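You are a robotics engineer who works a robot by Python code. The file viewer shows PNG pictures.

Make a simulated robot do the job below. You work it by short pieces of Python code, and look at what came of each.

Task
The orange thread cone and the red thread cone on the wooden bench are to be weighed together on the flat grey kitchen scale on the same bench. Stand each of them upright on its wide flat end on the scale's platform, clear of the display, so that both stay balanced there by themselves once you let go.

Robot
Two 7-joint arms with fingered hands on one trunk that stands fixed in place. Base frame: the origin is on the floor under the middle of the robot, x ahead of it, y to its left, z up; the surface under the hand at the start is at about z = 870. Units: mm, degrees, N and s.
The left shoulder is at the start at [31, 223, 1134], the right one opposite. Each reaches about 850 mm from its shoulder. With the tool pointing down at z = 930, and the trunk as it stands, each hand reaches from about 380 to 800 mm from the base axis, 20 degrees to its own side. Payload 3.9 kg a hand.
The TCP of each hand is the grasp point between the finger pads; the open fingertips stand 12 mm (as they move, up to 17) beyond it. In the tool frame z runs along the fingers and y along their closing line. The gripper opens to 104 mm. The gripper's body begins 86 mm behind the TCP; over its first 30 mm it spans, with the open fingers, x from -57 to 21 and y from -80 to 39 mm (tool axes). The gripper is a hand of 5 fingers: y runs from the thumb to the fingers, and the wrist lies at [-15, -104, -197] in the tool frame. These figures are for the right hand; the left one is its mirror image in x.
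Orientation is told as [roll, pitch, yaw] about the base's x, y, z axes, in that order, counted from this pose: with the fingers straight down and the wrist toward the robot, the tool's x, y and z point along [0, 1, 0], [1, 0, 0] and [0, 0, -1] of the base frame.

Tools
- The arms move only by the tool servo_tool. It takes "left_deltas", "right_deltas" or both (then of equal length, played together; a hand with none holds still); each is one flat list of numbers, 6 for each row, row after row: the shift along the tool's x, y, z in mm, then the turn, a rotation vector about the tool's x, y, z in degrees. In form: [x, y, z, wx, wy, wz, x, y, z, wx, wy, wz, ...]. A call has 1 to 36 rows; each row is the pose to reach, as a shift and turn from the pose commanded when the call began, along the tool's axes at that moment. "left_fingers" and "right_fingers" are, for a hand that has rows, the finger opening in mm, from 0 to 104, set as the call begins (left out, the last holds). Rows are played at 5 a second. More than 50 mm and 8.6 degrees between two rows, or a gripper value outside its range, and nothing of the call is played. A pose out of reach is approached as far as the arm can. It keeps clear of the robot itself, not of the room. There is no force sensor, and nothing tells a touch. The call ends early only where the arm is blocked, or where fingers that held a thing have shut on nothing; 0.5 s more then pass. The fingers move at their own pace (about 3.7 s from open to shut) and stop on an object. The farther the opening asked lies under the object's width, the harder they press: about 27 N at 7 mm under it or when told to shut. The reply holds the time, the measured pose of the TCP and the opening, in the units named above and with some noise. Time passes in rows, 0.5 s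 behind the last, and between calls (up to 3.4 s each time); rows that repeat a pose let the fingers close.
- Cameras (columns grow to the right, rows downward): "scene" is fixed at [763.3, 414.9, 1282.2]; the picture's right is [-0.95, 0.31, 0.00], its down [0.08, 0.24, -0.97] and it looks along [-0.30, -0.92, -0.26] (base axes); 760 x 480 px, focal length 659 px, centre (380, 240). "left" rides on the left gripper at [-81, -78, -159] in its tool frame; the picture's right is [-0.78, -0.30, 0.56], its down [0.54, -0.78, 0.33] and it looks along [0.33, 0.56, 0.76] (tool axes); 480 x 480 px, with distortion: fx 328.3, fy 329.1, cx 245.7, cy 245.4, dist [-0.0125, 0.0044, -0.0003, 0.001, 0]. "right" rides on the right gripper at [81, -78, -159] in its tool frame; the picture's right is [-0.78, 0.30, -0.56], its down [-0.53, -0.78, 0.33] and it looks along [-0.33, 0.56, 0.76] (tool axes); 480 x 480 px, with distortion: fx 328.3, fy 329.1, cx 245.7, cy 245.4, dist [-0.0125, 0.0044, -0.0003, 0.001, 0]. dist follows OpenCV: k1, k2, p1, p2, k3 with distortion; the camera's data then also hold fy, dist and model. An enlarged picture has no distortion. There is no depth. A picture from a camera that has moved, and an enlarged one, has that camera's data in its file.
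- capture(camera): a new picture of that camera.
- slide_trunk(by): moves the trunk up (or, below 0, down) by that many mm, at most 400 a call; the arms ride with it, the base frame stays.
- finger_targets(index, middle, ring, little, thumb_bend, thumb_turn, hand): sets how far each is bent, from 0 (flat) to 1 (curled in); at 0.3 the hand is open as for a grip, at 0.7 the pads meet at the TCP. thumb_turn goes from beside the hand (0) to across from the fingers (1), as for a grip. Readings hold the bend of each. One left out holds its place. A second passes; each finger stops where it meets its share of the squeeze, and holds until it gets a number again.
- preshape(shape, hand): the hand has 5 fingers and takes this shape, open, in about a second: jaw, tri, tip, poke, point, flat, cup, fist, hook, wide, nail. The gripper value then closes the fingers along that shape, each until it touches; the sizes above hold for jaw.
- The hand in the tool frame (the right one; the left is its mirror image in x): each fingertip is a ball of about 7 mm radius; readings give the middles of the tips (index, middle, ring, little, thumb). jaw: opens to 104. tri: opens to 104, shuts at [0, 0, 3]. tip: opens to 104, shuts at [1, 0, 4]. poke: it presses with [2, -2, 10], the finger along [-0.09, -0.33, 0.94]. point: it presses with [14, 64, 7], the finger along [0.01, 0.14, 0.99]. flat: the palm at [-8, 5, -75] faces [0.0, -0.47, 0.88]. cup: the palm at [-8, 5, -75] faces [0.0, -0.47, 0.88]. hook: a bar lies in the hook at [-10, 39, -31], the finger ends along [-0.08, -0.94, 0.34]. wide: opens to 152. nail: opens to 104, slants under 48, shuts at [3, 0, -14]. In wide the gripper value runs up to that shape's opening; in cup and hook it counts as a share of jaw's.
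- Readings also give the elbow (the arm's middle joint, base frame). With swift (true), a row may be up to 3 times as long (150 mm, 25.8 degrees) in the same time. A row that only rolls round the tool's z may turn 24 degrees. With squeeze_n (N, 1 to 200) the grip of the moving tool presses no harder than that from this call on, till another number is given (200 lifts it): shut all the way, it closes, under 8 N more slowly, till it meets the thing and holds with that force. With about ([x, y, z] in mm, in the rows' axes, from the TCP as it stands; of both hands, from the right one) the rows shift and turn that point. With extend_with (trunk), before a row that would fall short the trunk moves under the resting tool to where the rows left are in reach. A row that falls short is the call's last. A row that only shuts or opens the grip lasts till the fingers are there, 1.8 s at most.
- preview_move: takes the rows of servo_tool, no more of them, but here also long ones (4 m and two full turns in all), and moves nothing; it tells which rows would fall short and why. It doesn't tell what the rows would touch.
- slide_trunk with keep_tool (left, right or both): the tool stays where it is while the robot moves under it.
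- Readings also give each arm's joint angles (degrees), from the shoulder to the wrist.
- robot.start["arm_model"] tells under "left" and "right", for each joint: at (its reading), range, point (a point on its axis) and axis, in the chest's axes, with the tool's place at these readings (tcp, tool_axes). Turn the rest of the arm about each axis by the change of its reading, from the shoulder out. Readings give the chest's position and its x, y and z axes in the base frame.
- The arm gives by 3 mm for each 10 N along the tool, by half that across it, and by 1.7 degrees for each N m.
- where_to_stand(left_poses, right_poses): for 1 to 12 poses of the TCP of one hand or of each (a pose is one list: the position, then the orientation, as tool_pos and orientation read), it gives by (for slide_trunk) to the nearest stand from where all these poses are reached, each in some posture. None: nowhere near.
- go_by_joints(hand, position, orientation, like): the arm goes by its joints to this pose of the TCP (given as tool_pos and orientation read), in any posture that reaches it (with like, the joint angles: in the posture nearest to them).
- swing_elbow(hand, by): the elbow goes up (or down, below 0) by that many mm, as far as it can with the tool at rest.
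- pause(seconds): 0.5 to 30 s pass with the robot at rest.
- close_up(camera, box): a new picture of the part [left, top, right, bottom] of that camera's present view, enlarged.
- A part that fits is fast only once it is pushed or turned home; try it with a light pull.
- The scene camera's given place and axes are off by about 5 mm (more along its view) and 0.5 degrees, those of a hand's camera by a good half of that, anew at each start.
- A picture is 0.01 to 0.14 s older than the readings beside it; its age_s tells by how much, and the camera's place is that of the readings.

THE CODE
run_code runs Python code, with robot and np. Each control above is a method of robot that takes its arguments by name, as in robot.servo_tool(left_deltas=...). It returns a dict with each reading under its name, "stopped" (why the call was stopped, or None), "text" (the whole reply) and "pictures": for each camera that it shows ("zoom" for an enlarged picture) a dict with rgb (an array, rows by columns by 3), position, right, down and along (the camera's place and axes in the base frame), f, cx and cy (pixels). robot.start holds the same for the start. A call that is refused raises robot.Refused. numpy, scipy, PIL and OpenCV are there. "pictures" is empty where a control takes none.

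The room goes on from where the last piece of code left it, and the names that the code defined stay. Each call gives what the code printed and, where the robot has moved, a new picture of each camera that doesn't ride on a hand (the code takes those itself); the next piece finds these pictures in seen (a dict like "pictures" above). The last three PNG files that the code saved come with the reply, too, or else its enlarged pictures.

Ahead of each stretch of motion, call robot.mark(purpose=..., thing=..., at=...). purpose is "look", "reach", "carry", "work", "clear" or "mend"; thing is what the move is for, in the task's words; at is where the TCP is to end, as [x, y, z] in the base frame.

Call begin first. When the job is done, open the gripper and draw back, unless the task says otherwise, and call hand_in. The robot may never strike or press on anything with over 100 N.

Request:
begin()

```text
The code runs in /workdir/runs/start0.
time: 0.0
left_tool_pos: [502.5, -27.1, 1145.3]
left_orientation: [0.0, 0.0, 0.2]
left_gripper_width: 103.8
left_shape: jaw
left_bend: [0.3, 0.3, 0.3, 0.3, 0.3, 0.97]
left_fingertips: [[-5.9, 57.5, 3.5], [10.2, 58.9, 4.3], [27.2, 60.5, 0.6], [43.1, 57.4, -18.8], [0.0, -59.0, 1.4]]
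left_joint angles: [110.4, 10.9, -72.3, 87.7, 68.7, -101.9, 71.6]
left_elbow: [339.6, 264.1, 1230.9]
right_tool_pos: [372.8, -507.8, 1117.3]
right_orientation: [0.1, 0.1, -0.1]
right_gripper_width: 103.6
right_shape: jaw
right_bend: [0.3, 0.3, 0.3, 0.3, 0.3, 0.97]
right_fingertips: [[5.6, 57.8, 3.0], [-11.7, 59.3, 3.8], [-28.1, 58.6, -0.5], [-42.9, 57.5, -19.3], [0.2, -59.3, 2.2]]
right_joint angles: [36.9, 117.0, -20.6, 103.6, 113.4, -61.6, 3.5]
right_elbow: [-30.5, -520.6, 1265.3]
trunk travel left (down, up): [-251.0, 140.0]
chest position: [-9.4, -2.2, 1136.4]
chest axes: [[0.9974, 0.0002, -0.0724], [0.0, 1.0, 0.0022], [0.0724, -0.0022, 0.9974]]
at 0 s; pictures: scene
```

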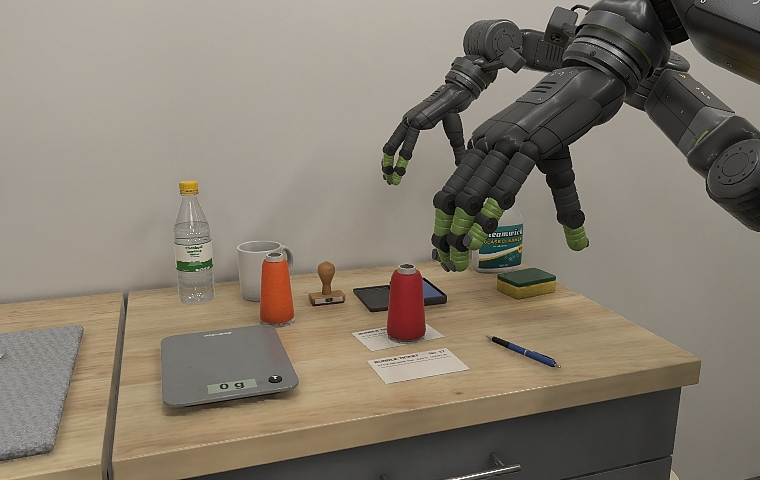

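```python
import numpy as np, json
from PIL import Image
print({k:v for k,v in robot.start.items() if k not in ('pictures','text')})
sc=robot.start['pictures']['scene']
print({k:v for k,v in sc.items() if k!='rgb'})
L=robot.capture(camera='left')['pictures']['left']
R=robot.capture(camera='right')['pictures']['right']
Image.fromarray(L['rgb']).resize((960,960),Image.LANCZOS).save('L0.png')
Image.fromarray(R['rgb']).resize((960,960),Image.LANCZOS).save('R0.png')
print({k:v for k,v in L.items() if k!='rgb'})
print({k:v for k,v in R.items() if k!='rgb'})
z=robot.close_up(camera='scene',box=[140,170,480,430])['pictures']['zoom']
Image.fromarray(z['rgb']).save('z0.png')
print(z['rgb'].shape,{k:v for k,v in z.items() if k!='rgb'})
```

```text
{'stopped': None, 'time': 0.0, 'left_tool_pos': [502.5, -27.1, 1145.3], 'left_orientation': [0.0, 0.0, 0.2], 'left_gripper_width': 103.8, 'left_shape': 'jaw', 'left_bend': [0.3, 0.3, 0.3, 0.3, 0.3, 0.97], 'left_fingertips': [[-5.9, 57.5, 3.5], [10.2, 58.9, 4.3], [27.2, 60.5, 0.6], [43.1, 57.4, -18.8], [0.0, -59.0, 1.4]], 'left_joint angles': [110.4, 10.9, -72.3, 87.7, 68.7, -101.9, 71.6], 'left_elbow': [339.6, 264.1, 1230.9], 'right_tool_pos': [372.8, -507.8, 1117.3], 'right_orientation': [0.1, 0.1, -0.1], 'right_gripper_width': 103.6, 'right_shape': 'jaw', 'right_bend': [0.3, 0.3, 0.3, 0.3, 0.3, 0.97], 'right_fingertips': [[5.6, 57.8, 3.0], [-11.7, 59.3, 3.8], [-28.1, 58.6, -0.5], [-42.9, 57.5, -19.3], [0.2, -59.3, 2.2]], 'right_joint angles': [36.9, 117.0, -20.6, 103.6, 113.4, -61.6, 3.5], 'right_elbow': [-30.5, -520.6, 1265.3], 'trunk travel left (down, up)': [-251.0, 140.0], 'chest position': [-9.4, -2.2, 1136.4], 'chest axes': [[0.9974, 0.0002, -0.0724], [0.0, 1.0, 0.0022], [0.0724, -0.0022, 0.9974]], 'arm_model': {'left': {'at': [110.36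, 10.86, -72.3, 87.73, 68.65, -101.9, 71.56], 'range': [[-66.0, 170.0], [-23.0, 147.0], [-147.0, 147.0], [2.0, 144.0], [-164.0, 164.0], [-115.0, 115.0], [-172.0, 172.0]], 'point': [[39.4, 156.0, 0.2], [39.4, 225.6, 0.1], [129.9, 244.1, 33.7], [342.3, 268.8, 119.0], [370.1, 183.6, 160.7], [390.4, -6.9, 235.3], [426.6, -7.0, 193.9]], 'axis': [[-0.0002, -1.0, 0.0022], [-0.3484, 0.0021, 0.9374], [-0.9206, -0.189, -0.3417], [0.3855, -0.3006, -0.8724], [-0.0985, 0.9266, -0.3629], [-0.7141, -0.3198, -0.6227], [-0.6579, 0.0025, 0.7531]], 'slides': [False, False, False, False, False, False, False], 'tcp': [508.8, -22.6, 46.2], 'tool_axes': [[-0.0011, 1.0, -0.0042], [0.9974, 0.0014, 0.0721], [0.0721, -0.0042, -0.9974]]}, 'right': {'at': [36.94, 117.01, -20.6, 103.57, 113.45, -61.56, 3.51], 'range': [[-66.0, 170.0], [-23.0, 147.0], [-147.0, 147.0], [2.0, 144.0], [-164.0, 164.0], [-115.0, 115.0], [-172.0, 172.0]], 'point': [[39.4, -151.0, 0.9], [39.3, -220.5, 1.1], [12.5, -308.0, 36.9], [-31.4, -515.3, 126.8], [61.9, -528.1, 156.5], [262.3, -517.0, 201.4], [298.5, -517.2, 160.0]], 'axis': [[-0.0002, -1.0, 0.0022], [-0.799, -0.0012, -0.6014], [-0.2732, -0.8901, 0.3648], [-0.2203, 0.427, 0.877], [0.9744, 0.0541, 0.2184], [0.0456, -0.998, 0.0437], [0.6578, -0.0029, -0.7532]], 'slides': [False, False, False, False, False, False, False], 'tcp': [380.7, -502.7, 12.2], 'tool_axes': [[0.0005, 1.0, -0.0034], [0.9974, -0.0002, 0.072], [0.072, -0.0035, -0.9974]]}}}
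{'position': array([ 763.3,  414.9, 1282.2]), 'right': array([-0.9492,  0.3147,  0.    ]), 'down': array([ 0.0803,  0.2423, -0.9669]), 'along': array([-0.3043, -0.9177, -0.2553]), 'f': 659.4, 'cx': 380.0, 'cy': 240.0, 'age_s': 0.041}
{'position': array([ 425.2, -109.4, 1304.8]), 'right': array([-0.296 , -0.7758, -0.5573]), 'down': array([-0.7772,  0.5348, -0.3315]), 'along': array([ 0.5552,  0.335 , -0.7613]), 'f': 328.3, 'cx': 245.7, 'cy': 245.4, 'fy': 329.1, 'dist': array([-0.0125,  0.0044, -0.0003,  0.001 ,  0.    ]), 'model': 'radial', 'age_s': 0.043}
{'position': array([ 294.1, -427.6, 1276.4]), 'right': array([ 0.2972, -0.7765,  0.5556]), 'down': array([-0.7768, -0.535 , -0.3323]), 'along': array([ 0.5553, -0.3328, -0.7622]), 'f': 328.3, 'cx': 245.7, 'cy': 245.4, 'fy': 329.1, 'dist': array([-0.0125,  0.0044, -0.0003,  0.001 ,  0.    ]), 'model': 'radial', 'age_s': 0.022}
(480, 760, 3) {'position': array([ 763.3,  414.9, 1282.2]), 'right': array([-0.9492,  0.3147,  0.    ]), 'down': array([ 0.0803,  0.2423, -0.9669]), 'along': array([-0.3043, -0.9177, -0.2553]), 'f': 1217.3, 'cx': 509.2, 'cy': 129.2, 'age_s': 0.041}
at 0 s; pictures: L0.png, R0.png, z0.png
```

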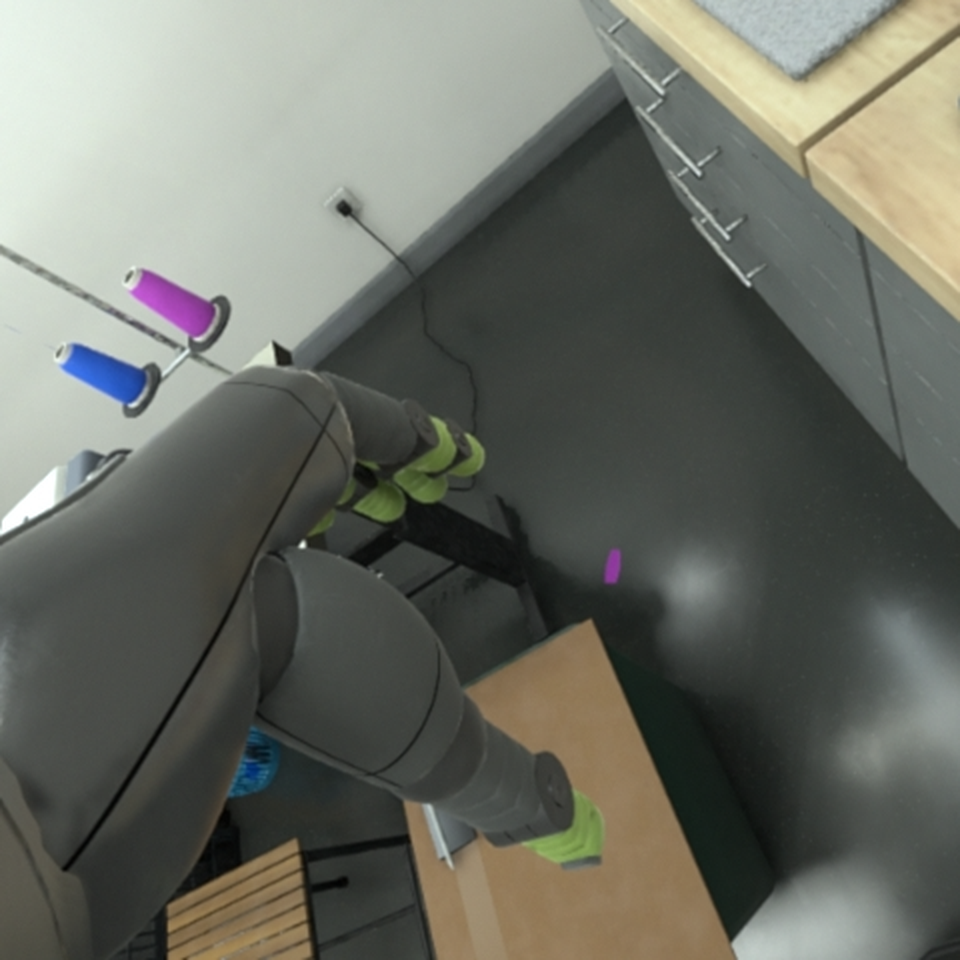

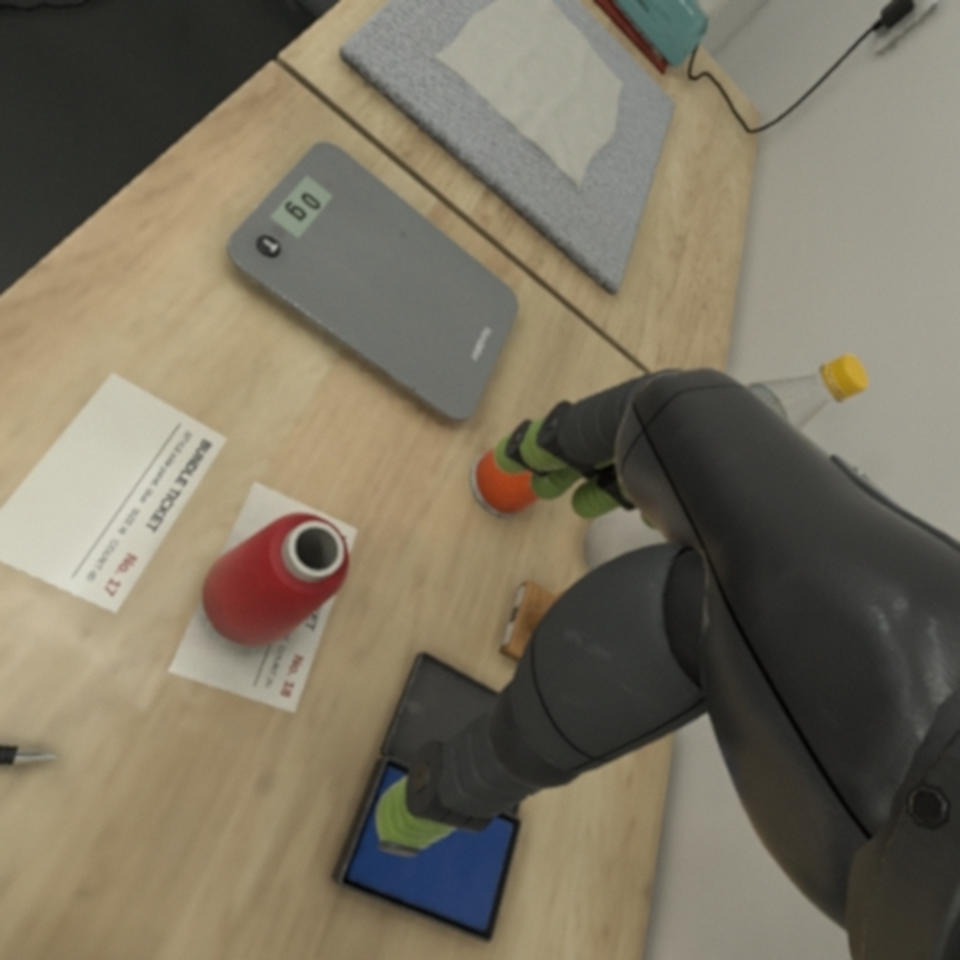

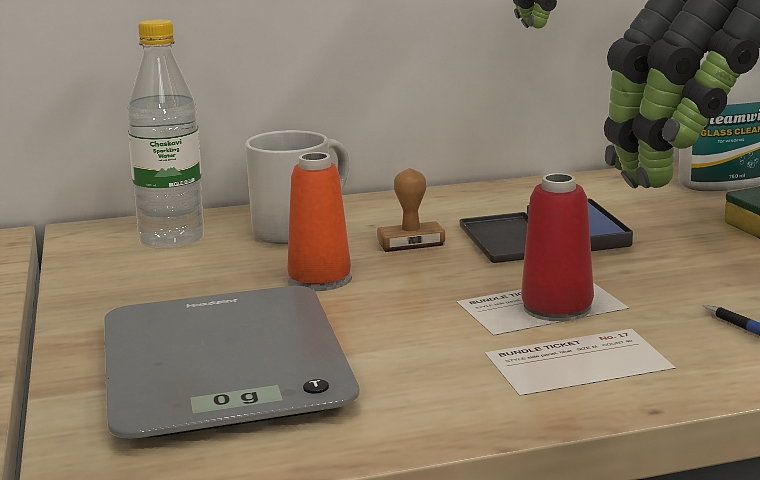

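```python
import cv2
def zoom(cam,box,name=None):
    z=robot.close_up(camera=cam,box=box)['pictures']['zoom']
    if name: Image.fromarray(z['rgb']).save(name)
    return z
def ray(c,u,v):
    x=(u-c['cx'])/c['f']; y=(v-c['cy'])/c.get('fy',c['f'])
    if 'dist' in c:
        K=np.array([[c['f'],0,c['cx']],[0,c['fy'],c['cy']],[0,0,1]])
        x,y=cv2.undistortPoints(np.array([[[u,v]]],float),K,np.array(c['dist']))[0,0]
    d=np.array(c['along'])+x*np.array(c['right'])+y*np.array(c['down'])
    return np.array(c['position'],float),d/np.linalg.norm(d)
def onz(c,u,v,z):
    p,d=ray(c,u,v); return p+d*(z-p[2])/d[2]
def proj(c,P):
    q=np.array(P,float)-c['position']
    z=q@c['along']
    return np.array([c['cx']+c['f']*(q@c['right'])/z,c['cy']+c.get('fy',c['f'])*(q@c['down'])/z]).T
def tri(*rs):
    A=np.zeros((3,3));b=np.zeros(3)
    for p,d in rs:
        M=np.eye(3)-np.outer(d,d);A+=M;b+=M@p
    X=np.linalg.solve(A,b)
    return X,[np.linalg.norm(np.cross(X-p,d)) for p,d in rs]
zr=zoom('scene',[330,255,482,351],'zr.png')
zo=zoom('scene',[205,238,357,334],'zo.png')
zs=zoom('scene',[145,310,320,420],'zs.png')
for z in (zr,zo,zs): print(z['rgb'].shape,z['f'],z['cx'],z['cy'])
```

```text
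(480, 760, 3) 3297.0 250.0 -75.0
(480, 760, 3) 3297.0 875.0 10.0
(480, 760, 3) 2863.7 1020.6 -302.9
at 0 s; pictures: zr.png, zo.png, zs.png
```

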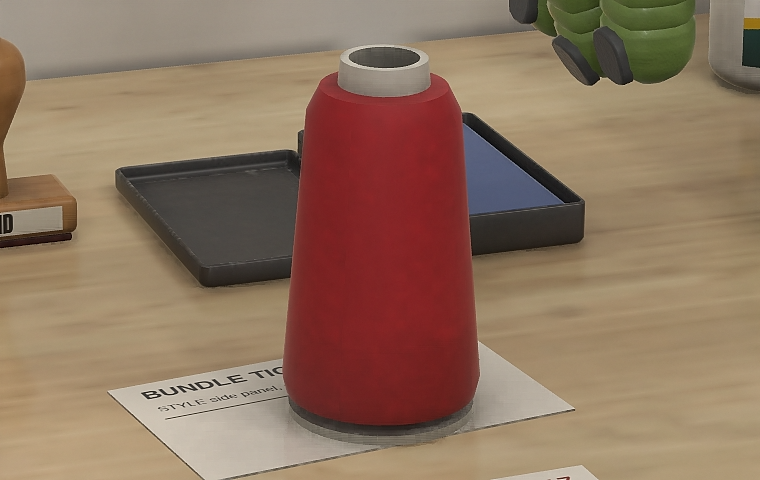

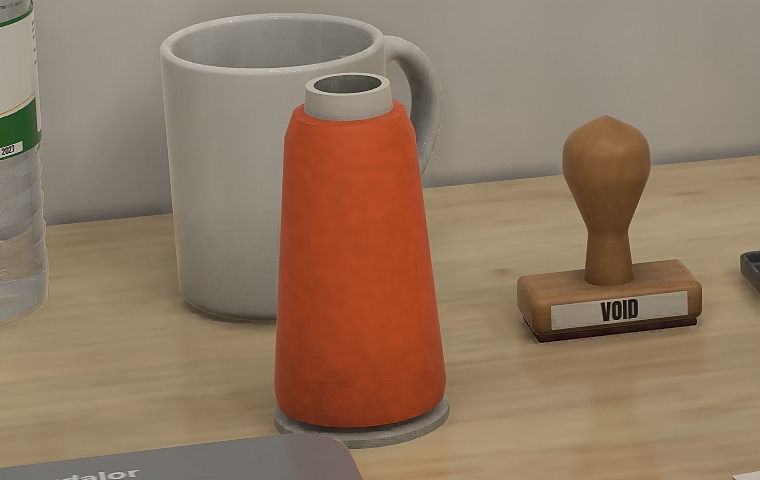

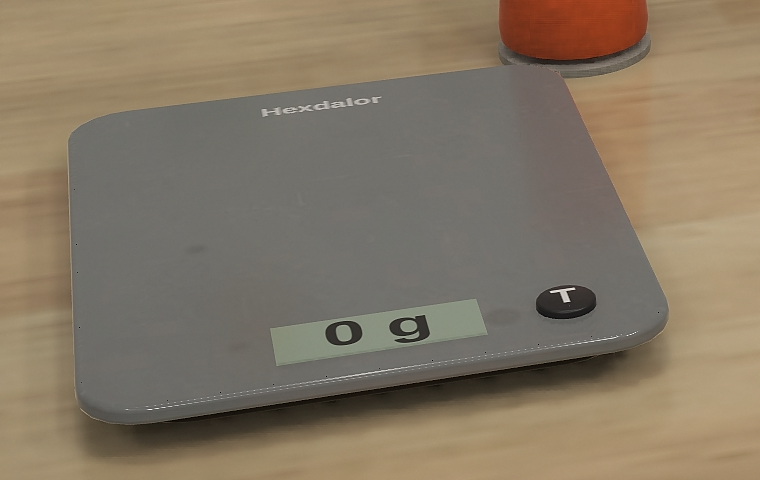

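```python
rr=zoom('right',[75,230,205,360],'rr.png')
ro=zoom('right',[215,195,335,315],'ro.png')
rs=zoom('right',[105,60,270,225],'rs.png')
for z in (rr,ro,rs): print(z['rgb'].shape,{k:v for k,v in z.items() if k!='rgb'})
```

```text
(480, 480, 3) {'position': array([ 294.1, -427.6, 1276.4]), 'right': array([ 0.2972, -0.7765,  0.5556]), 'down': array([-0.7768, -0.535 , -0.3323]), 'along': array([ 0.5553, -0.3328, -0.7622]), 'f': 1201.8, 'cx': 628.8, 'cy': 57.7, 'age_s': 0.022}
(480, 480, 3) {'position': array([ 294.1, -427.6, 1276.4]), 'right': array([ 0.2972, -0.7765,  0.5556]), 'down': array([-0.7768, -0.535 , -0.3323]), 'along': array([ 0.5553, -0.3328, -0.7622]), 'f': 1311.9, 'cx': 122.8, 'cy': 201.4, 'age_s': 0.022}
(480, 480, 3) {'position': array([ 294.1, -427.6, 1276.4]), 'right': array([ 0.2972, -0.7765,  0.5556]), 'down': array([-0.7768, -0.535 , -0.3323]), 'along': array([ 0.5553, -0.3328, -0.7622]), 'f': 950.0, 'cx': 409.7, 'cy': 538.4, 'age_s': 0.022}
at 0 s; pictures: rr.png, ro.png, rs.png
```

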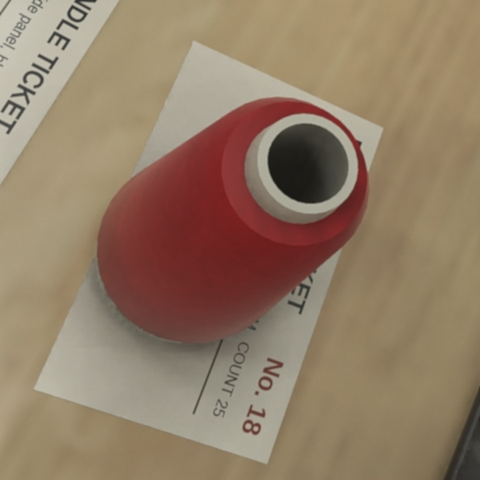

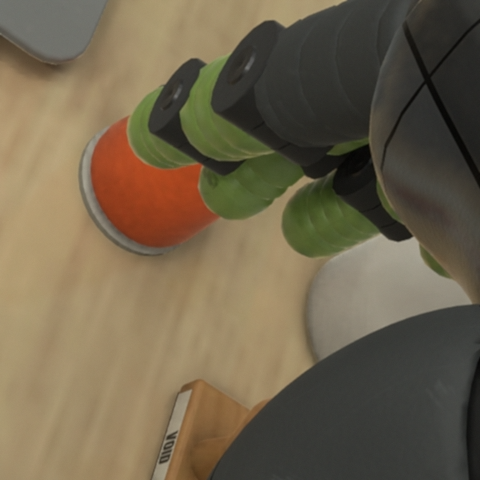

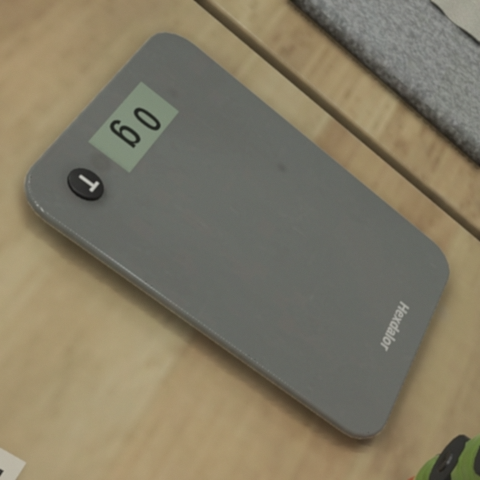

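```python
np.set_printoptions(precision=1,suppress=True)
pairs={
'red top':((zr,385,57),(rr,308,163)),
'ticket TL':((zr,108,391),(rr,383,128)),
'ticket BR':((zr,575,409),(rr,34,388)),
'disp TL':((zs,271,328),(rs,179,109)),
'disp TR':((zs,477,299),(rs,129,172)),
'disp BR':((zs,488,334),(rs,89,141)),
'disp BL':((zs,276,366),(rs,141,82)),
'T':((zs,566,296),(rs,87,183)),
'spot':((zs,197,249),(rs,282,169)),
'logo H':((zs,262,113),(rs,406,303)),
'logo r':((zs,382,98),(rs,384,350)),
'stamp label TL':((zo,551,306),(ro,191,390)),
}
for k,(a,b) in pairs.items():
    print(k,*tri(ray(*a),ray(*b)))
```

```text
red top [ 421.3 -481.5  986.9] [np.float64(1.5761202727046044), np.float64(1.5761202727047505)]
ticket TL [ 498.7 -521.3  872. ] [np.float64(1.7264451128154648), np.float64(1.726445112815472)]
ticket BR [ 364.5 -462.2  872.5] [np.float64(0.8331223430974122), np.float64(0.8331223430973834)]
disp TL [ 730.1 -377.5  888.5] [np.float64(1.9790354043914653), np.float64(1.9790354043915346)]
disp TR [ 670.  -378.1  888.1] [np.float64(2.0862799322283663), np.float64(2.0862799322283077)]
disp BR [ 670.1 -354.8  888.1] [np.float64(1.9645824390181585), np.float64(1.964582439018453)]
disp BL [ 730.  -354.6  887.4] [np.float64(2.5370286410904357), np.float64(2.537028641090364)]
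T [ 644.9 -367.   890.3] [np.float64(2.2737208632078003), np.float64(2.2737208632077874)]
spot [ 747.5 -439.8  887.2] [np.float64(2.734995262433937), np.float64(2.7349952624338347)]
logo H [ 721.3 -540.8  888.8] [np.float64(2.080291717532509), np.float64(2.080291717532643)]
logo r [ 680.  -541.2  888.4] [np.float64(2.613864431856725), np.float64(2.613864431856783)]
stamp label TL [ 526.3 -654.5  885.6] [np.float64(2.4047422637712965), np.float64(2.4047422637713916)]
at 0 s; pictures: none, as the robot has not moved
```

```python
ZB=871.5
for n,(u,v) in dict(a=(66,122),b=(553,60),c=(680,335),d=(76,418)).items(): print('scale corner',n,onz(zs,u,v,888))
for n,(u,v) in dict(a=(162,22),b=(15,190),c=(370,448),d=(457,260)).items(): print('scale corner R',n,onz(rs,u,v,888))
print('orange top',onz(zo,348,84,987), 'base',onz(zo,362,411,ZB+3))
print('red top',onz(zr,385,57,987),'base',onz(zr,381,405,ZB+3))
pts=np.array([onz(ro,u,v,ZB+3) for u,v in [(106,128),(88,146),(82,172),(88,203),(105,229),(130,246),(160,252)]])
print(pts)
A=np.c_[2*pts[:,:2],np.ones(len(pts))];s=np.linalg.lstsq(A,(pts[:,:2]**2).sum(1),rcond=None)[0];print(s[:2],np.sqrt(s[2]+s[0]**2+s[1]**2))
def prof(z,C,rows):
    im=z['rgb'].astype(int)
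    m=(im[...,0]>im[...,1]*1.7)&(im[...,0]>60)
    for zz in rows:
        u,v=proj(z,[C[0],C[1],zz]); r=m[int(round(v))]
        xs=np.where(r)[0]; xs=xs[abs(xs-u)<120]
        if len(xs):
            dep=(np.array([C[0],C[1],zz])-z['position'])@z['along']
            print(zz,round(u),round(v),xs.min(),xs.max(),round((xs.max()-xs.min()+1)*dep/z['f'],1))
prof(zr,onz(zr,385,57,987),range(880,990,8))
prof(zo,onz(zo,348,84,987),range(880,990,8))
print('mug base front',onz(zo,275,323,ZB),'left',onz(zo,182,295,ZB))
print('stamp',onz(zo,540,343,ZB),onz(zo,698,324,ZB))
print('bottle',onz(sc,197,304,ZB))
print('inkpad',onz(zr,205,287,ZB),onz(zr,583,241,ZB))
print('bench edge',onz(sc,113,462,ZB),onz(sc,700,360,ZB),onz(sc,128,291,ZB),onz(sc,400,265,ZB))
print('spray',onz(sc,497,273,ZB),'sponge',onz(sc,520,299,ZB),'pen',onz(sc,487,337,ZB),onz(sc,558,367,ZB))
```

```text
scale corner a [ 787.1 -560.5  888. ]
scale corner b [ 618.1 -564.1  888. ]
scale corner c [ 618.  -339.8  888. ]
scale corner d [ 786.2 -344.3  888. ]
scale corner R a [ 775.3 -341.8  888. ]
scale corner R b [ 613.6 -344.7  888. ]
scale corner R c [ 611.9 -556.1  888. ]
scale corner R d [ 780.4 -558.5  888. ]
orange top [ 602.6 -610.9  987. ] base [ 602.8 -609.8  874.5]
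red top [ 422.  -483.8  987. ] base [ 423.3 -480.6  874.5]
[[ 612.6 -584.4  874.5]
 [ 599.8 -580.2  874.5]
 [ 587.4 -582.   874.5]
 [ 576.6 -589.4  874.5]
 [ 570.9 -600.2  874.5]
 [ 570.8 -612.9  874.5]
 [ 576.6 -626.3  874.5]]
[ 597.7 -607.8] 27.782684733069686
880 382 384 287 476 59.4
888 382 361 285 476 59.9
896 382 337 286 475 59.2
904 382 313 289 474 57.8
912 383 288 291 472 56.5
920 383 264 293 470 55.1
928 383 240 295 469 54.1
936 383 215 297 467 52.7
944 384 191 299 465 51.4
952 384 166 302 464 50.1
960 384 141 304 462 48.8
968 384 117 306 460 47.4
976 385 92 315 451 41.8
880 361 394 276 443 55.7
888 360 372 275 444 56.2
896 359 349 276 441 54.8
904 358 326 277 438 53.4
912 357 303 278 435 52.0
920 356 280 279 433 50.9
928 355 257 280 430 49.5
936 354 234 281 427 48.1
944 353 211 282 424 46.7
952 352 187 283 420 45.0
960 351 164 284 418 43.9
968 350 140 285 414 42.2
976 349 117 292 407 37.6
mug base front [ 616.6 -711.5  871.5] left [ 644.7 -752.1  871.5]
stamp [ 530.9 -661.7  871.5] [ 472.8 -662.8  871.5]
bottle [ 724.4 -739.7  871.5]
inkpad [ 442.3 -602.5  871.5] [ 300.1 -603.3  871.5]
bench edge [ 839.  -266.4  871.5] [  48.7 -271.6  871.5] [ 843.8 -853.3  871.5] [ 299.  -849.7  871.5]
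spray [ 129.4 -734.3  871.5] sponge [ 164.2 -581.4  871.5] pen [ 302.  -443.6  871.5] [ 256.3 -316.3  871.5]
at 0 s; pictures: none, as the robot has not moved
```

```python
from scipy.spatial.transform import Rotation as Rot
from scipy.special import comb
R0=np.array([[0,1,0],[1,0,0],[0,0,-1.]]).T
def Rm(yaw): return Rot.from_euler('z',yaw,degrees=True).as_matrix()@R0
cmd={'p':np.array([372.8,-507.8,1117.3]),'yaw':0.0}
def rows_of(poses):
    Rc=Rm(cmd['yaw']);out=[]
    for p,y in poses:
        out+=list(Rc.T@(np.array(p)-cmd['p']))+list(Rot.from_matrix(Rc.T@Rm(y)).as_rotvec(degrees=True))
    return [float(round(v,2)) for v in out]
def bez(ctrl,yaw1,n,yawspan=(0,1)):
    P=np.array([cmd['p']]+[np.array(c,float) for c in ctrl]);k=len(P)-1
    t=np.linspace(0,1,600)
    C=sum(comb(k,i)*(t**i*(1-t)**(k-i))[:,None]*P[i] for i in range(k+1))
    s=np.r_[0,np.cumsum(np.linalg.norm(np.diff(C,axis=0),axis=1))];s/=s[-1]
    out=[]
    for j in range(1,n+1):
        a=0.5-0.5*np.cos(np.pi*j/n)
        b=np.clip((a-yawspan[0])/(yawspan[1]-yawspan[0]),0,1)
        out.append((np.array([np.interp(a,s,C[:,i]) for i in range(3)]),cmd['yaw']+(yaw1-cmd['yaw'])*b))
    return out
def show(r):
    for k in ('time','stopped','right_tool_pos','right_orientation','right_gripper_width','right_bend','right_fingertips','right_joint angles','right_elbow','left_tool_pos','chest position'): print(k,r.get(k))
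def play(poses,**kw):
    r=robot.servo_tool(right_deltas=rows_of(poses),**kw)
    cmd['p']=np.array(poses[-1][0],float);cmd['yaw']=poses[-1][1]
    show(r);return r
def tcp_for(c,z,yaw,off=(-4,0)):
    v=Rm(yaw)@np.array([off[0],off[1],0]);return np.array([c[0]-v[0],c[1]-v[1],z])
RED=(421.3,-481.5);OR=(600,-609)
RT=(714,-440);OT=(678,-512)
seq=[(tcp_for(RED,948,-15),-15),(tcp_for(RED,1000,-15),-15),(tcp_for(RT,1000,-22),-22),(tcp_for(RT,964,-22),-22),(tcp_for(RT,1045,-22),-22),
(tcp_for(OR,1040,-30),-30),(tcp_for(OR,948,-30),-30),(tcp_for(OR,995,-30),-30),(tcp_for(OT,995,-30),-30),(tcp_for(OT,964,-30),-30),(tcp_for(OT,1060,-30),-30)]
print(robot.preview_move(right_deltas=rows_of(seq))['text'])
print(robot.where_to_stand(right_poses=[[float(x) for x in p]+[0,0,y] for p,y in seq])['text'])
```

```text
every row is in reach
right fingertips at the last pose, as now bent (base frame): [[732.0, -531.0, 1058.0], [725.0, -546.0, 1057.0], [716.0, -561.0, 1061.0], [707.0, -573.0, 1080.0], [628.0, -478.0, 1059.0]]
by: None
at 0 s; pictures: scene
```

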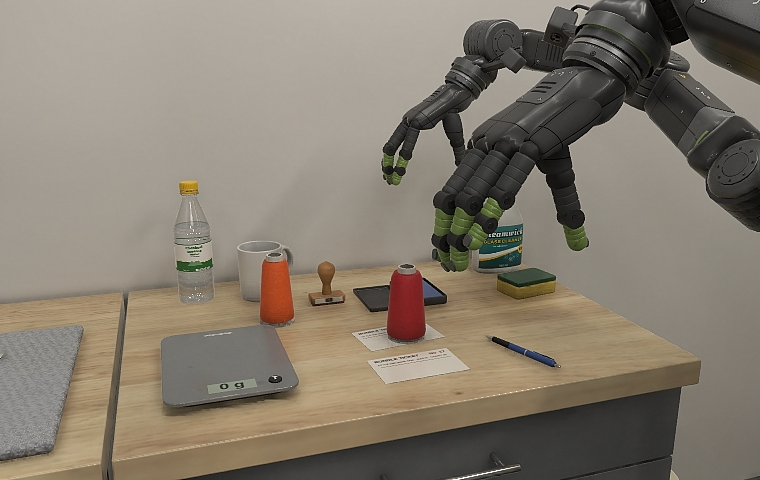

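```python
am=robot.start['arm_model']['right']
def fk(q):
    T=np.eye(4);pts=[]
    for i in range(7):
        p=np.array(am['point'][i]);a=np.array(am['axis'][i])
        pts.append((T@np.r_[p,1])[:3])
        Ri=Rot.from_rotvec(a*np.radians(q[i]-am['at'][i])).as_matrix()
        M=np.eye(4);M[:3,:3]=Ri;M[:3,3]=p-Ri@p;T=T@M
    return pts,T
for e in (2,10,20,30,40,60):
    q=list(am['at']);q[3]=e;pts,_=fk(q);print(e,np.linalg.norm(pts[5]-pts[1]))
sh=np.array([30,-222.7,1134])
for p,y in seq:
    w=p+Rm(y)@np.array([-15,-104,-197])
    print(p,y,round(np.linalg.norm(w-sh)),robot.where_to_stand(right_poses=[[float(x) for x in p]+[0,0,y]])['text'])
```

```text
2 630.5467074380634
10 631.0400140034227
20 627.3413967750892
30 618.8761672042439
40 605.7090758287213
60 565.7076033014542
[ 422.3 -477.6  948. ] -15 377 by: 0.0
[ 422.3 -477.6 1000. ] -15 382 by: 0.0
[ 715.5 -436.3 1000. ] -22 616 by: None
[ 715.5 -436.3  964. ] -22 614 by: -100.0
[ 715.5 -436.3 1045. ] -22 623 by: None
[ 602.  -605.5 1040. ] -30 595 by: 0.0
[ 602.  -605.5  948. ] -30 586 by: -100.0
[ 602.  -605.5  995. ] -30 589 by: -100.0
[ 680.  -508.5  995. ] -30 608 by: -100.0
[ 680.  -508.5  964. ] -30 606 by: -100.0
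[ 680.  -508.5 1060. ] -30 617 by: None
at 0 s; pictures: scene
```

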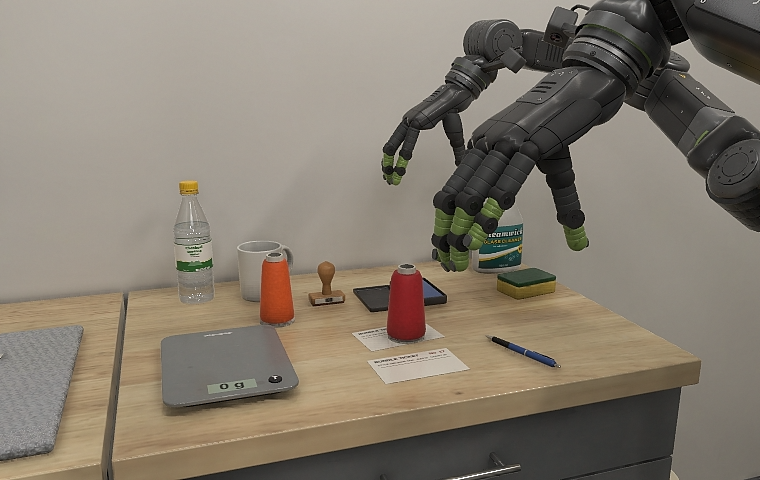

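```python
RT=(682,-437);OT=(670,-514)
g=tcp_for(RED,948,-15)
poses=bez([[g[0],g[1],1085],[g[0],g[1],1060],[g[0],g[1],1030],g],-15,10,(0,0.65))
for p,y in poses: print(p,round(y,1))
print(robot.preview_move(right_deltas=rows_of(poses))['text'])
robot.mark(purpose='reach',thing='red thread cone',at=[float(x) for x in g])
r=play(poses,right_fingers=84)
R1=robot.capture(camera='right')['pictures']['right']
r1=zoom('right',[140,180,380,440],'r1.png')
s1=zoom('scene',[310,225,510,351],'s1.png')
print(proj(r1,[*RED,987]),proj(r1,[*RED,874]),proj(s1,r['right_tool_pos']))
```

```text
[ 376.3 -505.7 1115. ] -0.6
[ 386.2 -499.6 1107.7] -2.2
[ 400.5 -490.9 1094.5] -4.8
[ 414.2 -482.6 1073.1] -8.0
[ 420.7 -478.6 1044.4] -11.5
[ 422.1 -477.8 1014.7] -15.0
[ 422.3 -477.6  987.8] -15.0
[ 422.3 -477.6  966.4] -15.0
[ 422.3 -477.6  952.7] -15.0
[ 422.3 -477.6  948. ] -15.0
every row is in reach
right fingertips at the last pose, as now bent (base frame): [[479.0, -486.0, 946.0], [476.0, -502.0, 945.0], [471.0, -519.0, 949.0], [465.0, -533.0, 968.0], [364.0, -461.0, 947.0]]
time 3.1
stopped None
right_tool_pos [421.9, -478.3, 950.1]
right_orientation [0.1, -0.1, -14.9]
right_gripper_width 85.7
right_bend [0.37, 0.38, 0.38, 0.4, 0.37, 0.98]
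right_fingertips [[5.8, 49.2, 4.1], [-10.9, 48.9, 4.4], [-27.3, 49.8, -0.3], [-42.2, 46.9, -13.5], [0.5, -49.6, 2.8]]
right_joint angles [8.6, 112.7, -19.3, 115.1, 75.4, -39.6, 50.8]
right_elbow [41.6, -528.1, 1256.1]
left_tool_pos [502.9, -27.1, 1145.3]
chest position [-8.6, -2.4, 1136.6]
[294.8 208.9] [115.2 270. ] [372.8 249.6]
at 3 s; pictures: scene, r1.png, s1.png
```

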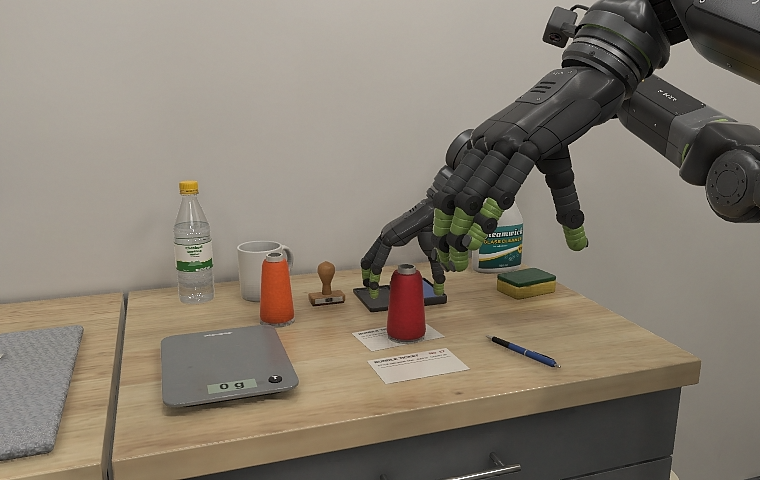

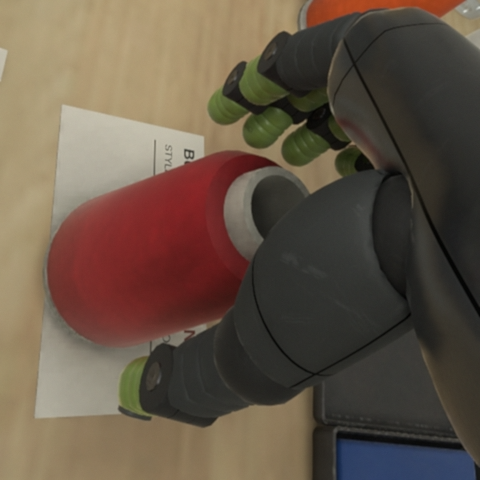

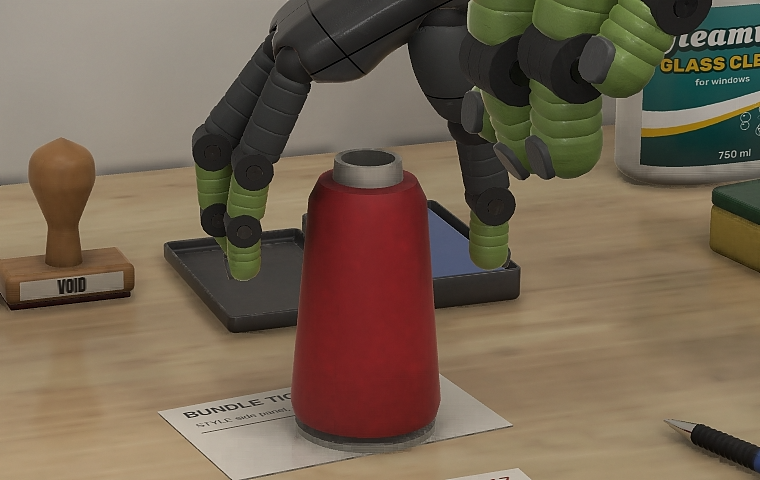

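```python
def Rfull(o): return Rot.from_euler('xyz',o,degrees=True).as_matrix()@R0
def overlay(z,C,zb,rings,r,name,S=2):
    im=cv2.resize(z['rgb'],None,fx=S,fy=S,interpolation=cv2.INTER_CUBIC).copy()
    a=np.linspace(0,2*np.pi,80)
    for h,rad in rings:
        P=np.c_[C[0]+rad*np.cos(a),C[1]+rad*np.sin(a),np.full(80,zb+h)]
        cv2.polylines(im,[(proj(z,P)*S).astype(np.int32)],True,(0,255,255),1,cv2.LINE_AA)
    if r:
        T=np.array(r['right_tool_pos'])+np.array(r['right_fingertips'])@Rfull(r['right_orientation']).T
        for t in T:
            dep=(t-z['position'])@z['along']
            cv2.circle(im,tuple(int(v) for v in proj(z,t)*S),int(7*z['f']/dep*S),(255,0,255),1,cv2.LINE_AA)
    Image.fromarray(im).save(name)
RR=[(1,29),(15,30),(96,23.7),(115.5,14)]
c=robot.capture(camera='right');print(c['text'])
r1=zoom('right',[140,180,380,440])
overlay(r1,RED,ZB,RR,r,'o1.png');overlay(s1,RED,ZB,RR,r,'o2.png')
```

```text
taken
at 3 s; pictures: o1.png, o2.png
```

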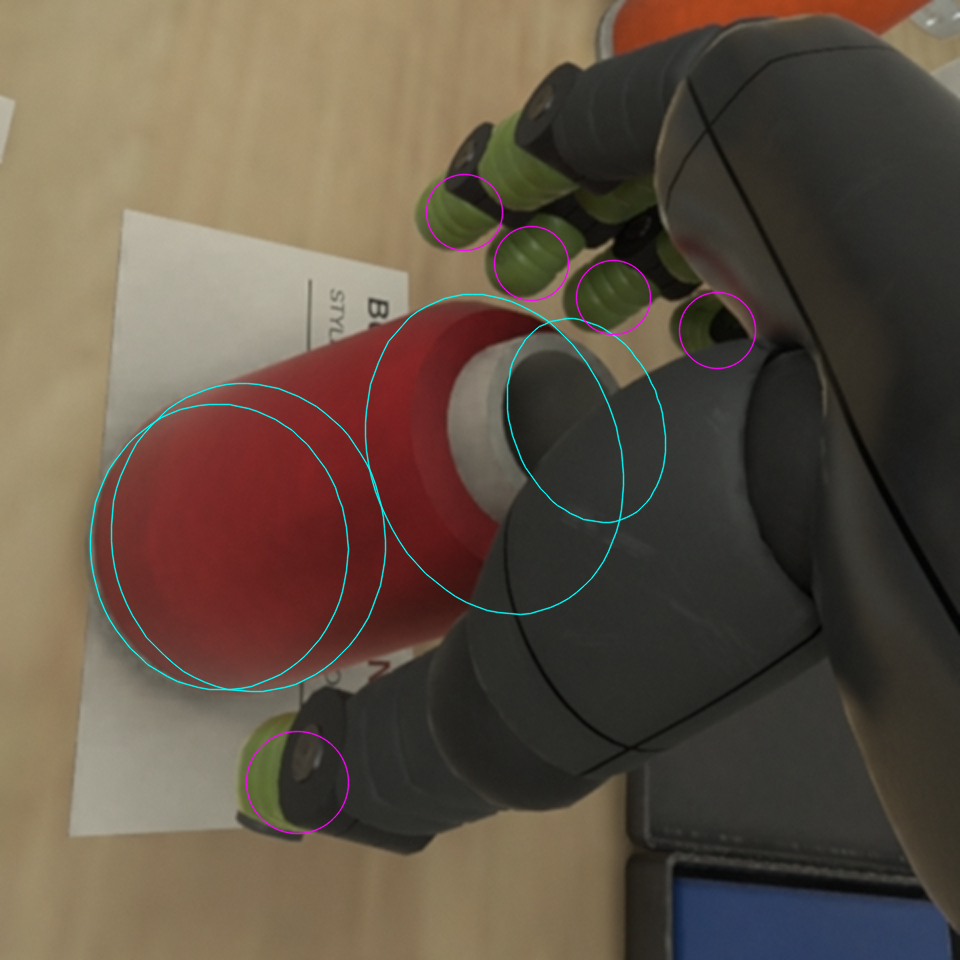

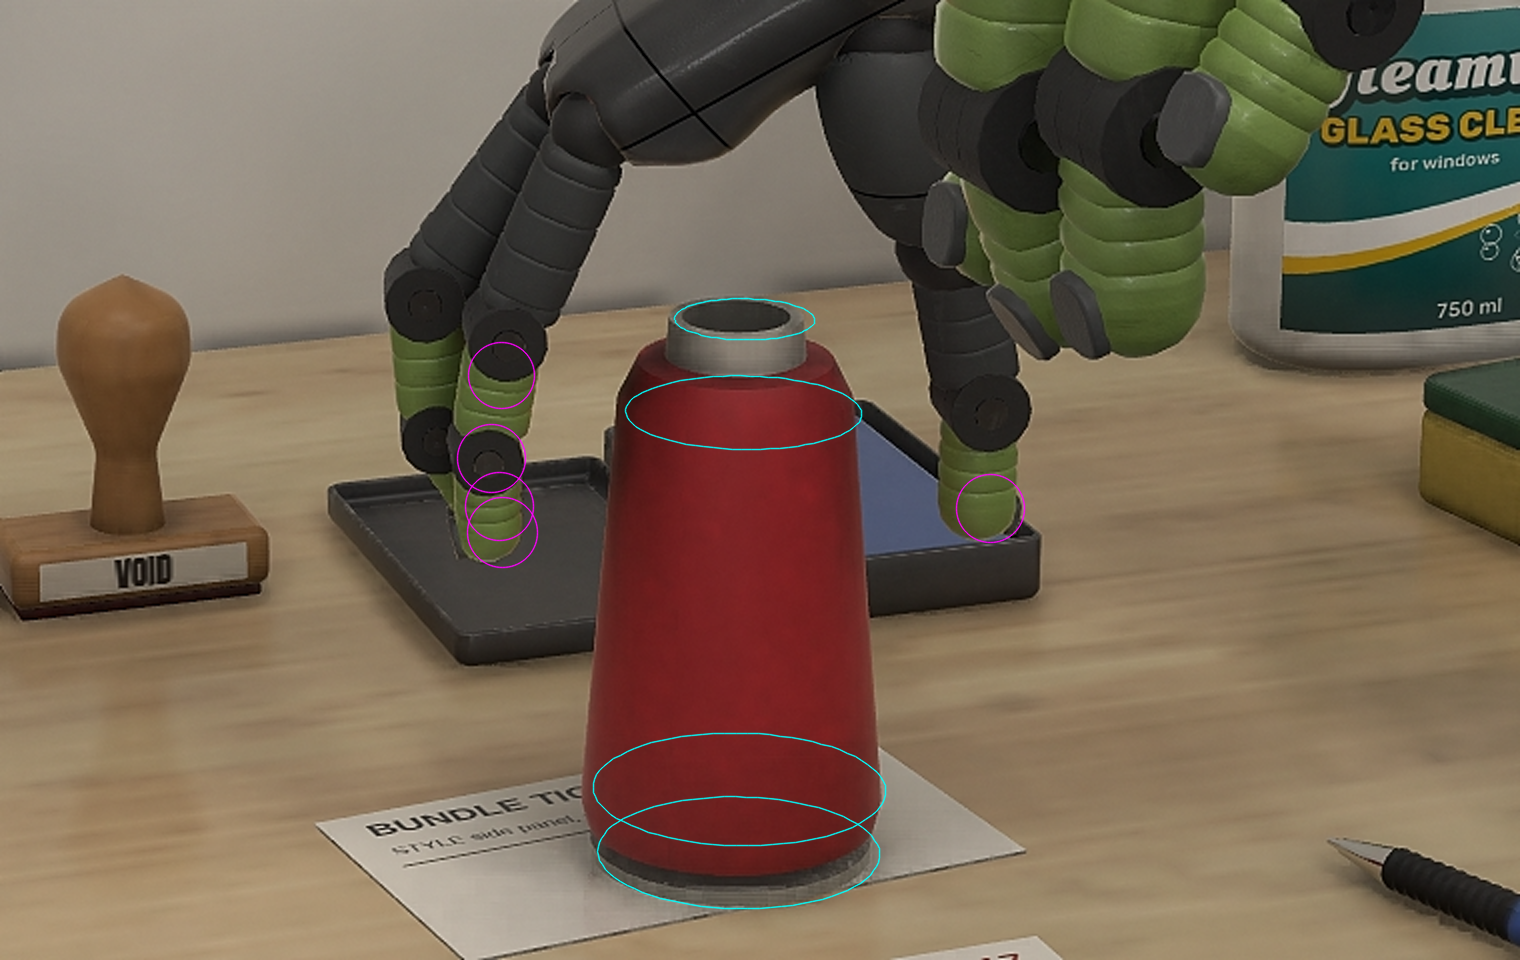

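```python
r=play([(cmd['p'].copy(),cmd['yaw'])],right_fingers=36,squeeze_n=10)
r1=zoom('right',[140,180,380,440]);s1=zoom('scene',[310,225,510,351])
overlay(r1,RED,ZB,RR,r,'o1.png');overlay(s1,RED,ZB,RR,r,'o2.png')
```

```text
time 4.9
stopped None
right_tool_pos [421.9, -478.2, 949.8]
right_orientation [0.1, -0.1, -14.9]
right_gripper_width 38.0
right_bend [0.56, 0.56, 0.6, 0.6, 0.55, 1.0]
right_fingertips [[5.7, 24.3, 3.9], [-10.2, 26.3, 3.9], [-27.2, 20.9, -0.1], [-41.3, 21.9, -12.3], [0.2, -29.8, 2.6]]
right_joint angles [8.6, 112.7, -19.3, 115.1, 75.3, -39.6, 50.8]
right_elbow [41.6, -528.1, 1256.1]
left_tool_pos [502.9, -27.1, 1145.2]
chest position [-8.5, -2.5, 1136.6]
at 5 s; pictures: scene, o1.png, o2.png
```

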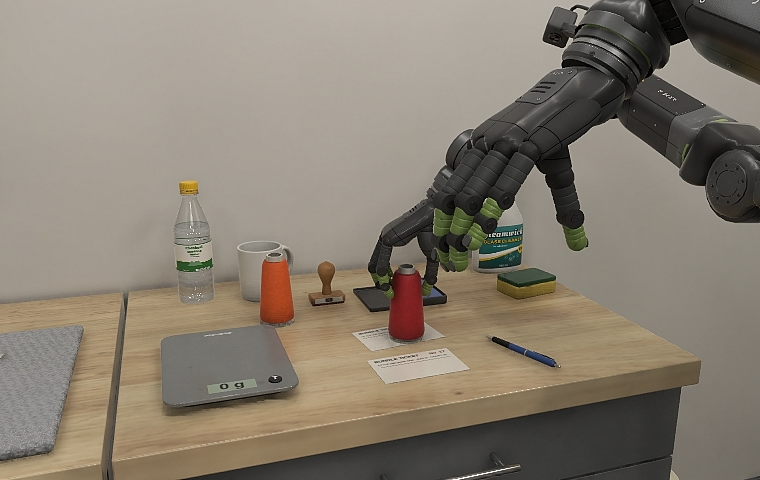

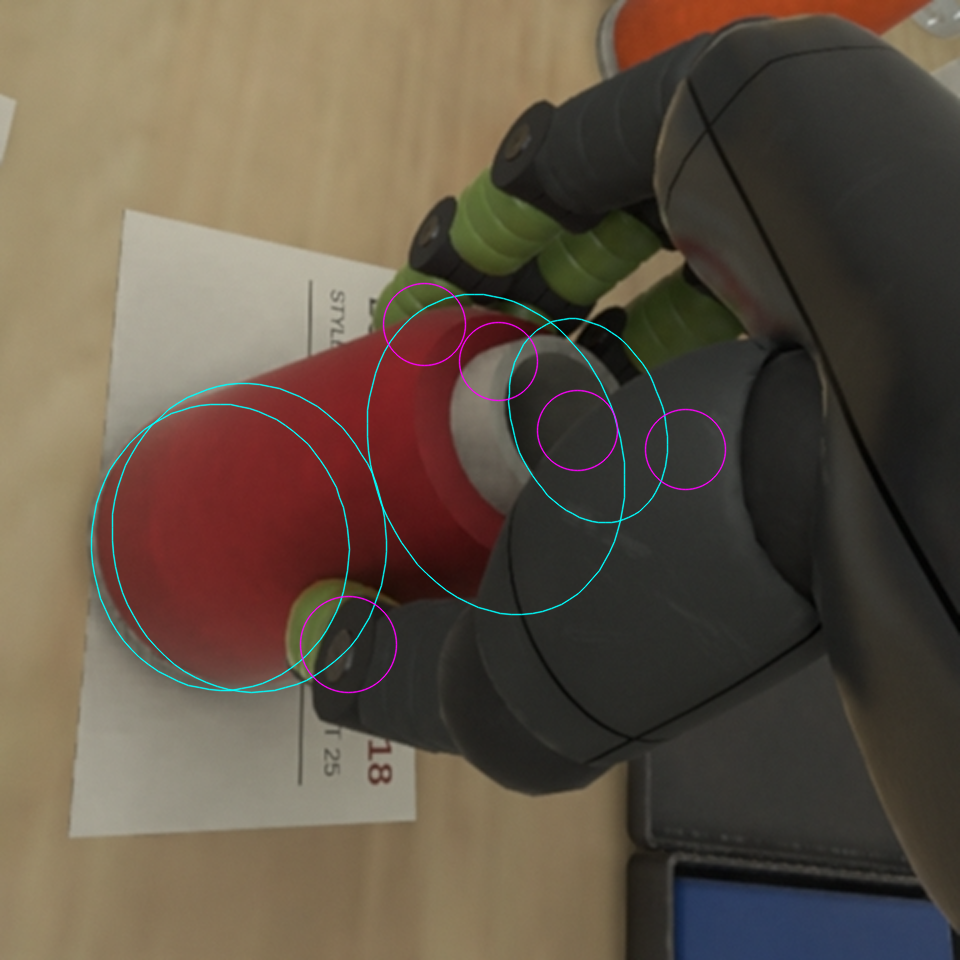

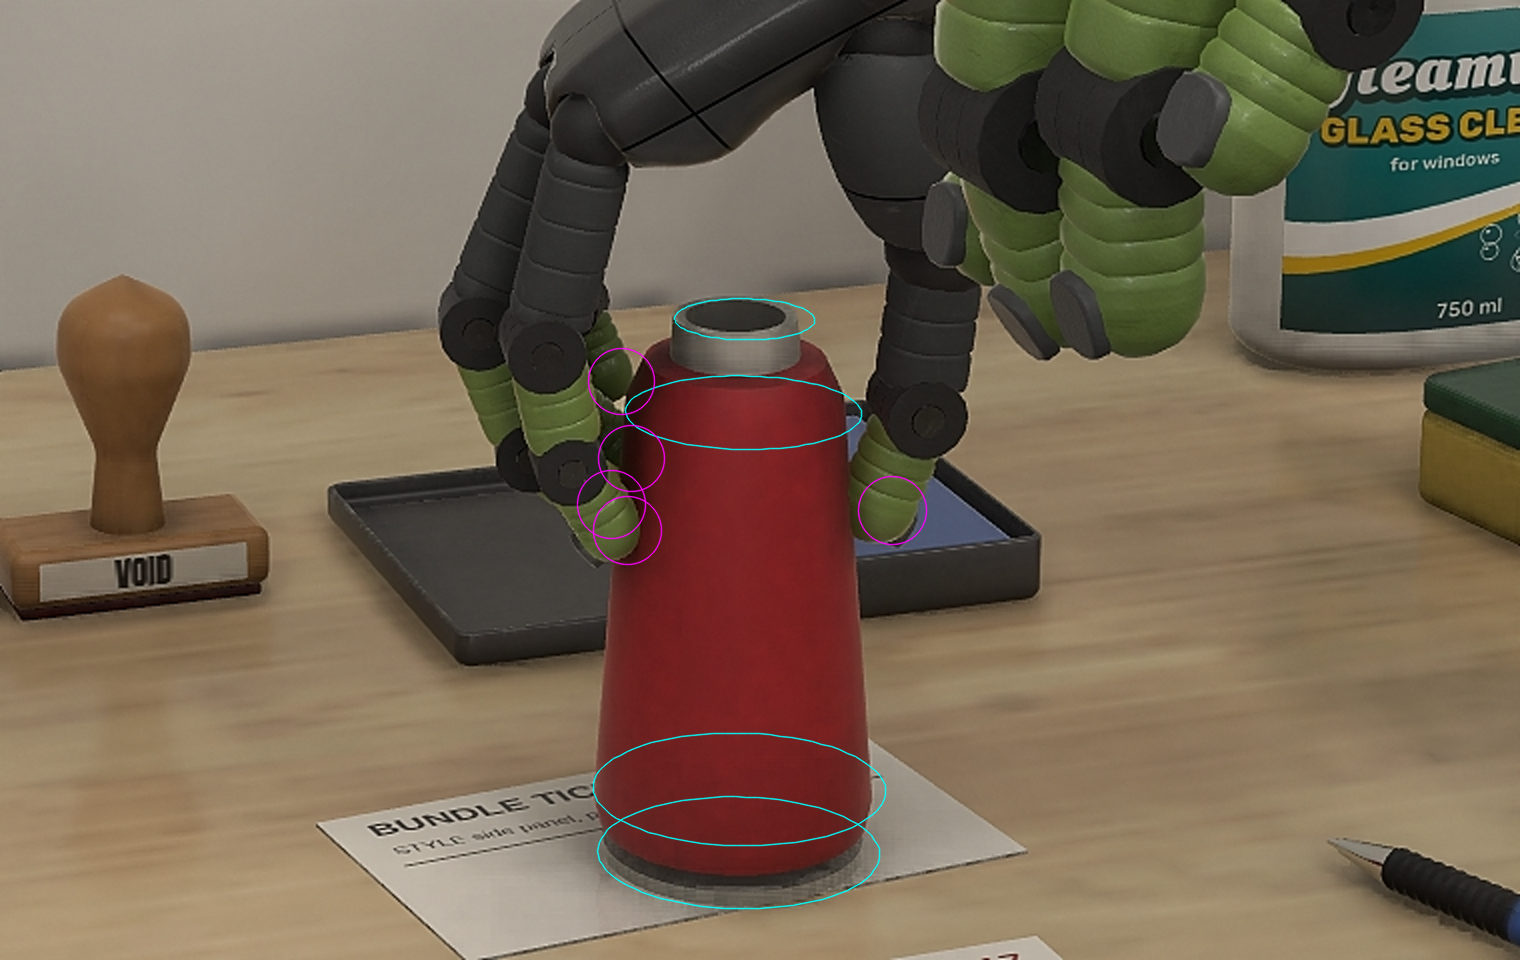

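```python
tR=tcp_for(RT,964,-22)
robot.mark(purpose='carry',thing='red thread cone',at=[float(x) for x in tR])
p=cmd['p'].copy()
r=play([(p+[0,0,dz],-15) for dz in (4,13,24)])
r1=zoom('right',[140,180,380,440]);s1=zoom('scene',[310,225,510,351])
overlay(r1,RED,ZB+24,RR,r,'o1.png');overlay(s1,RED,ZB+24,RR,r,'o2.png')
```

```text
time 6.0
stopped None
right_tool_pos [421.4, -475.4, 973.6]
right_orientation [0.1, -0.1, -14.8]
right_gripper_width 37.2
right_bend [0.56, 0.56, 0.6, 0.6, 0.55, 1.0]
right_fingertips [[5.7, 24.3, 3.9], [-10.7, 25.0, 4.1], [-27.2, 20.9, -0.1], [-41.3, 21.9, -12.3], [0.2, -28.1, 2.3]]
right_joint angles [10.9, 114.9, -18.7, 114.9, 80.6, -40.8, 47.6]
right_elbow [31.9, -521.5, 1268.3]
left_tool_pos [502.9, -26.9, 1145.2]
chest position [-8.6, -2.4, 1136.6]
at 6 s; pictures: scene, o1.png, o2.png
```

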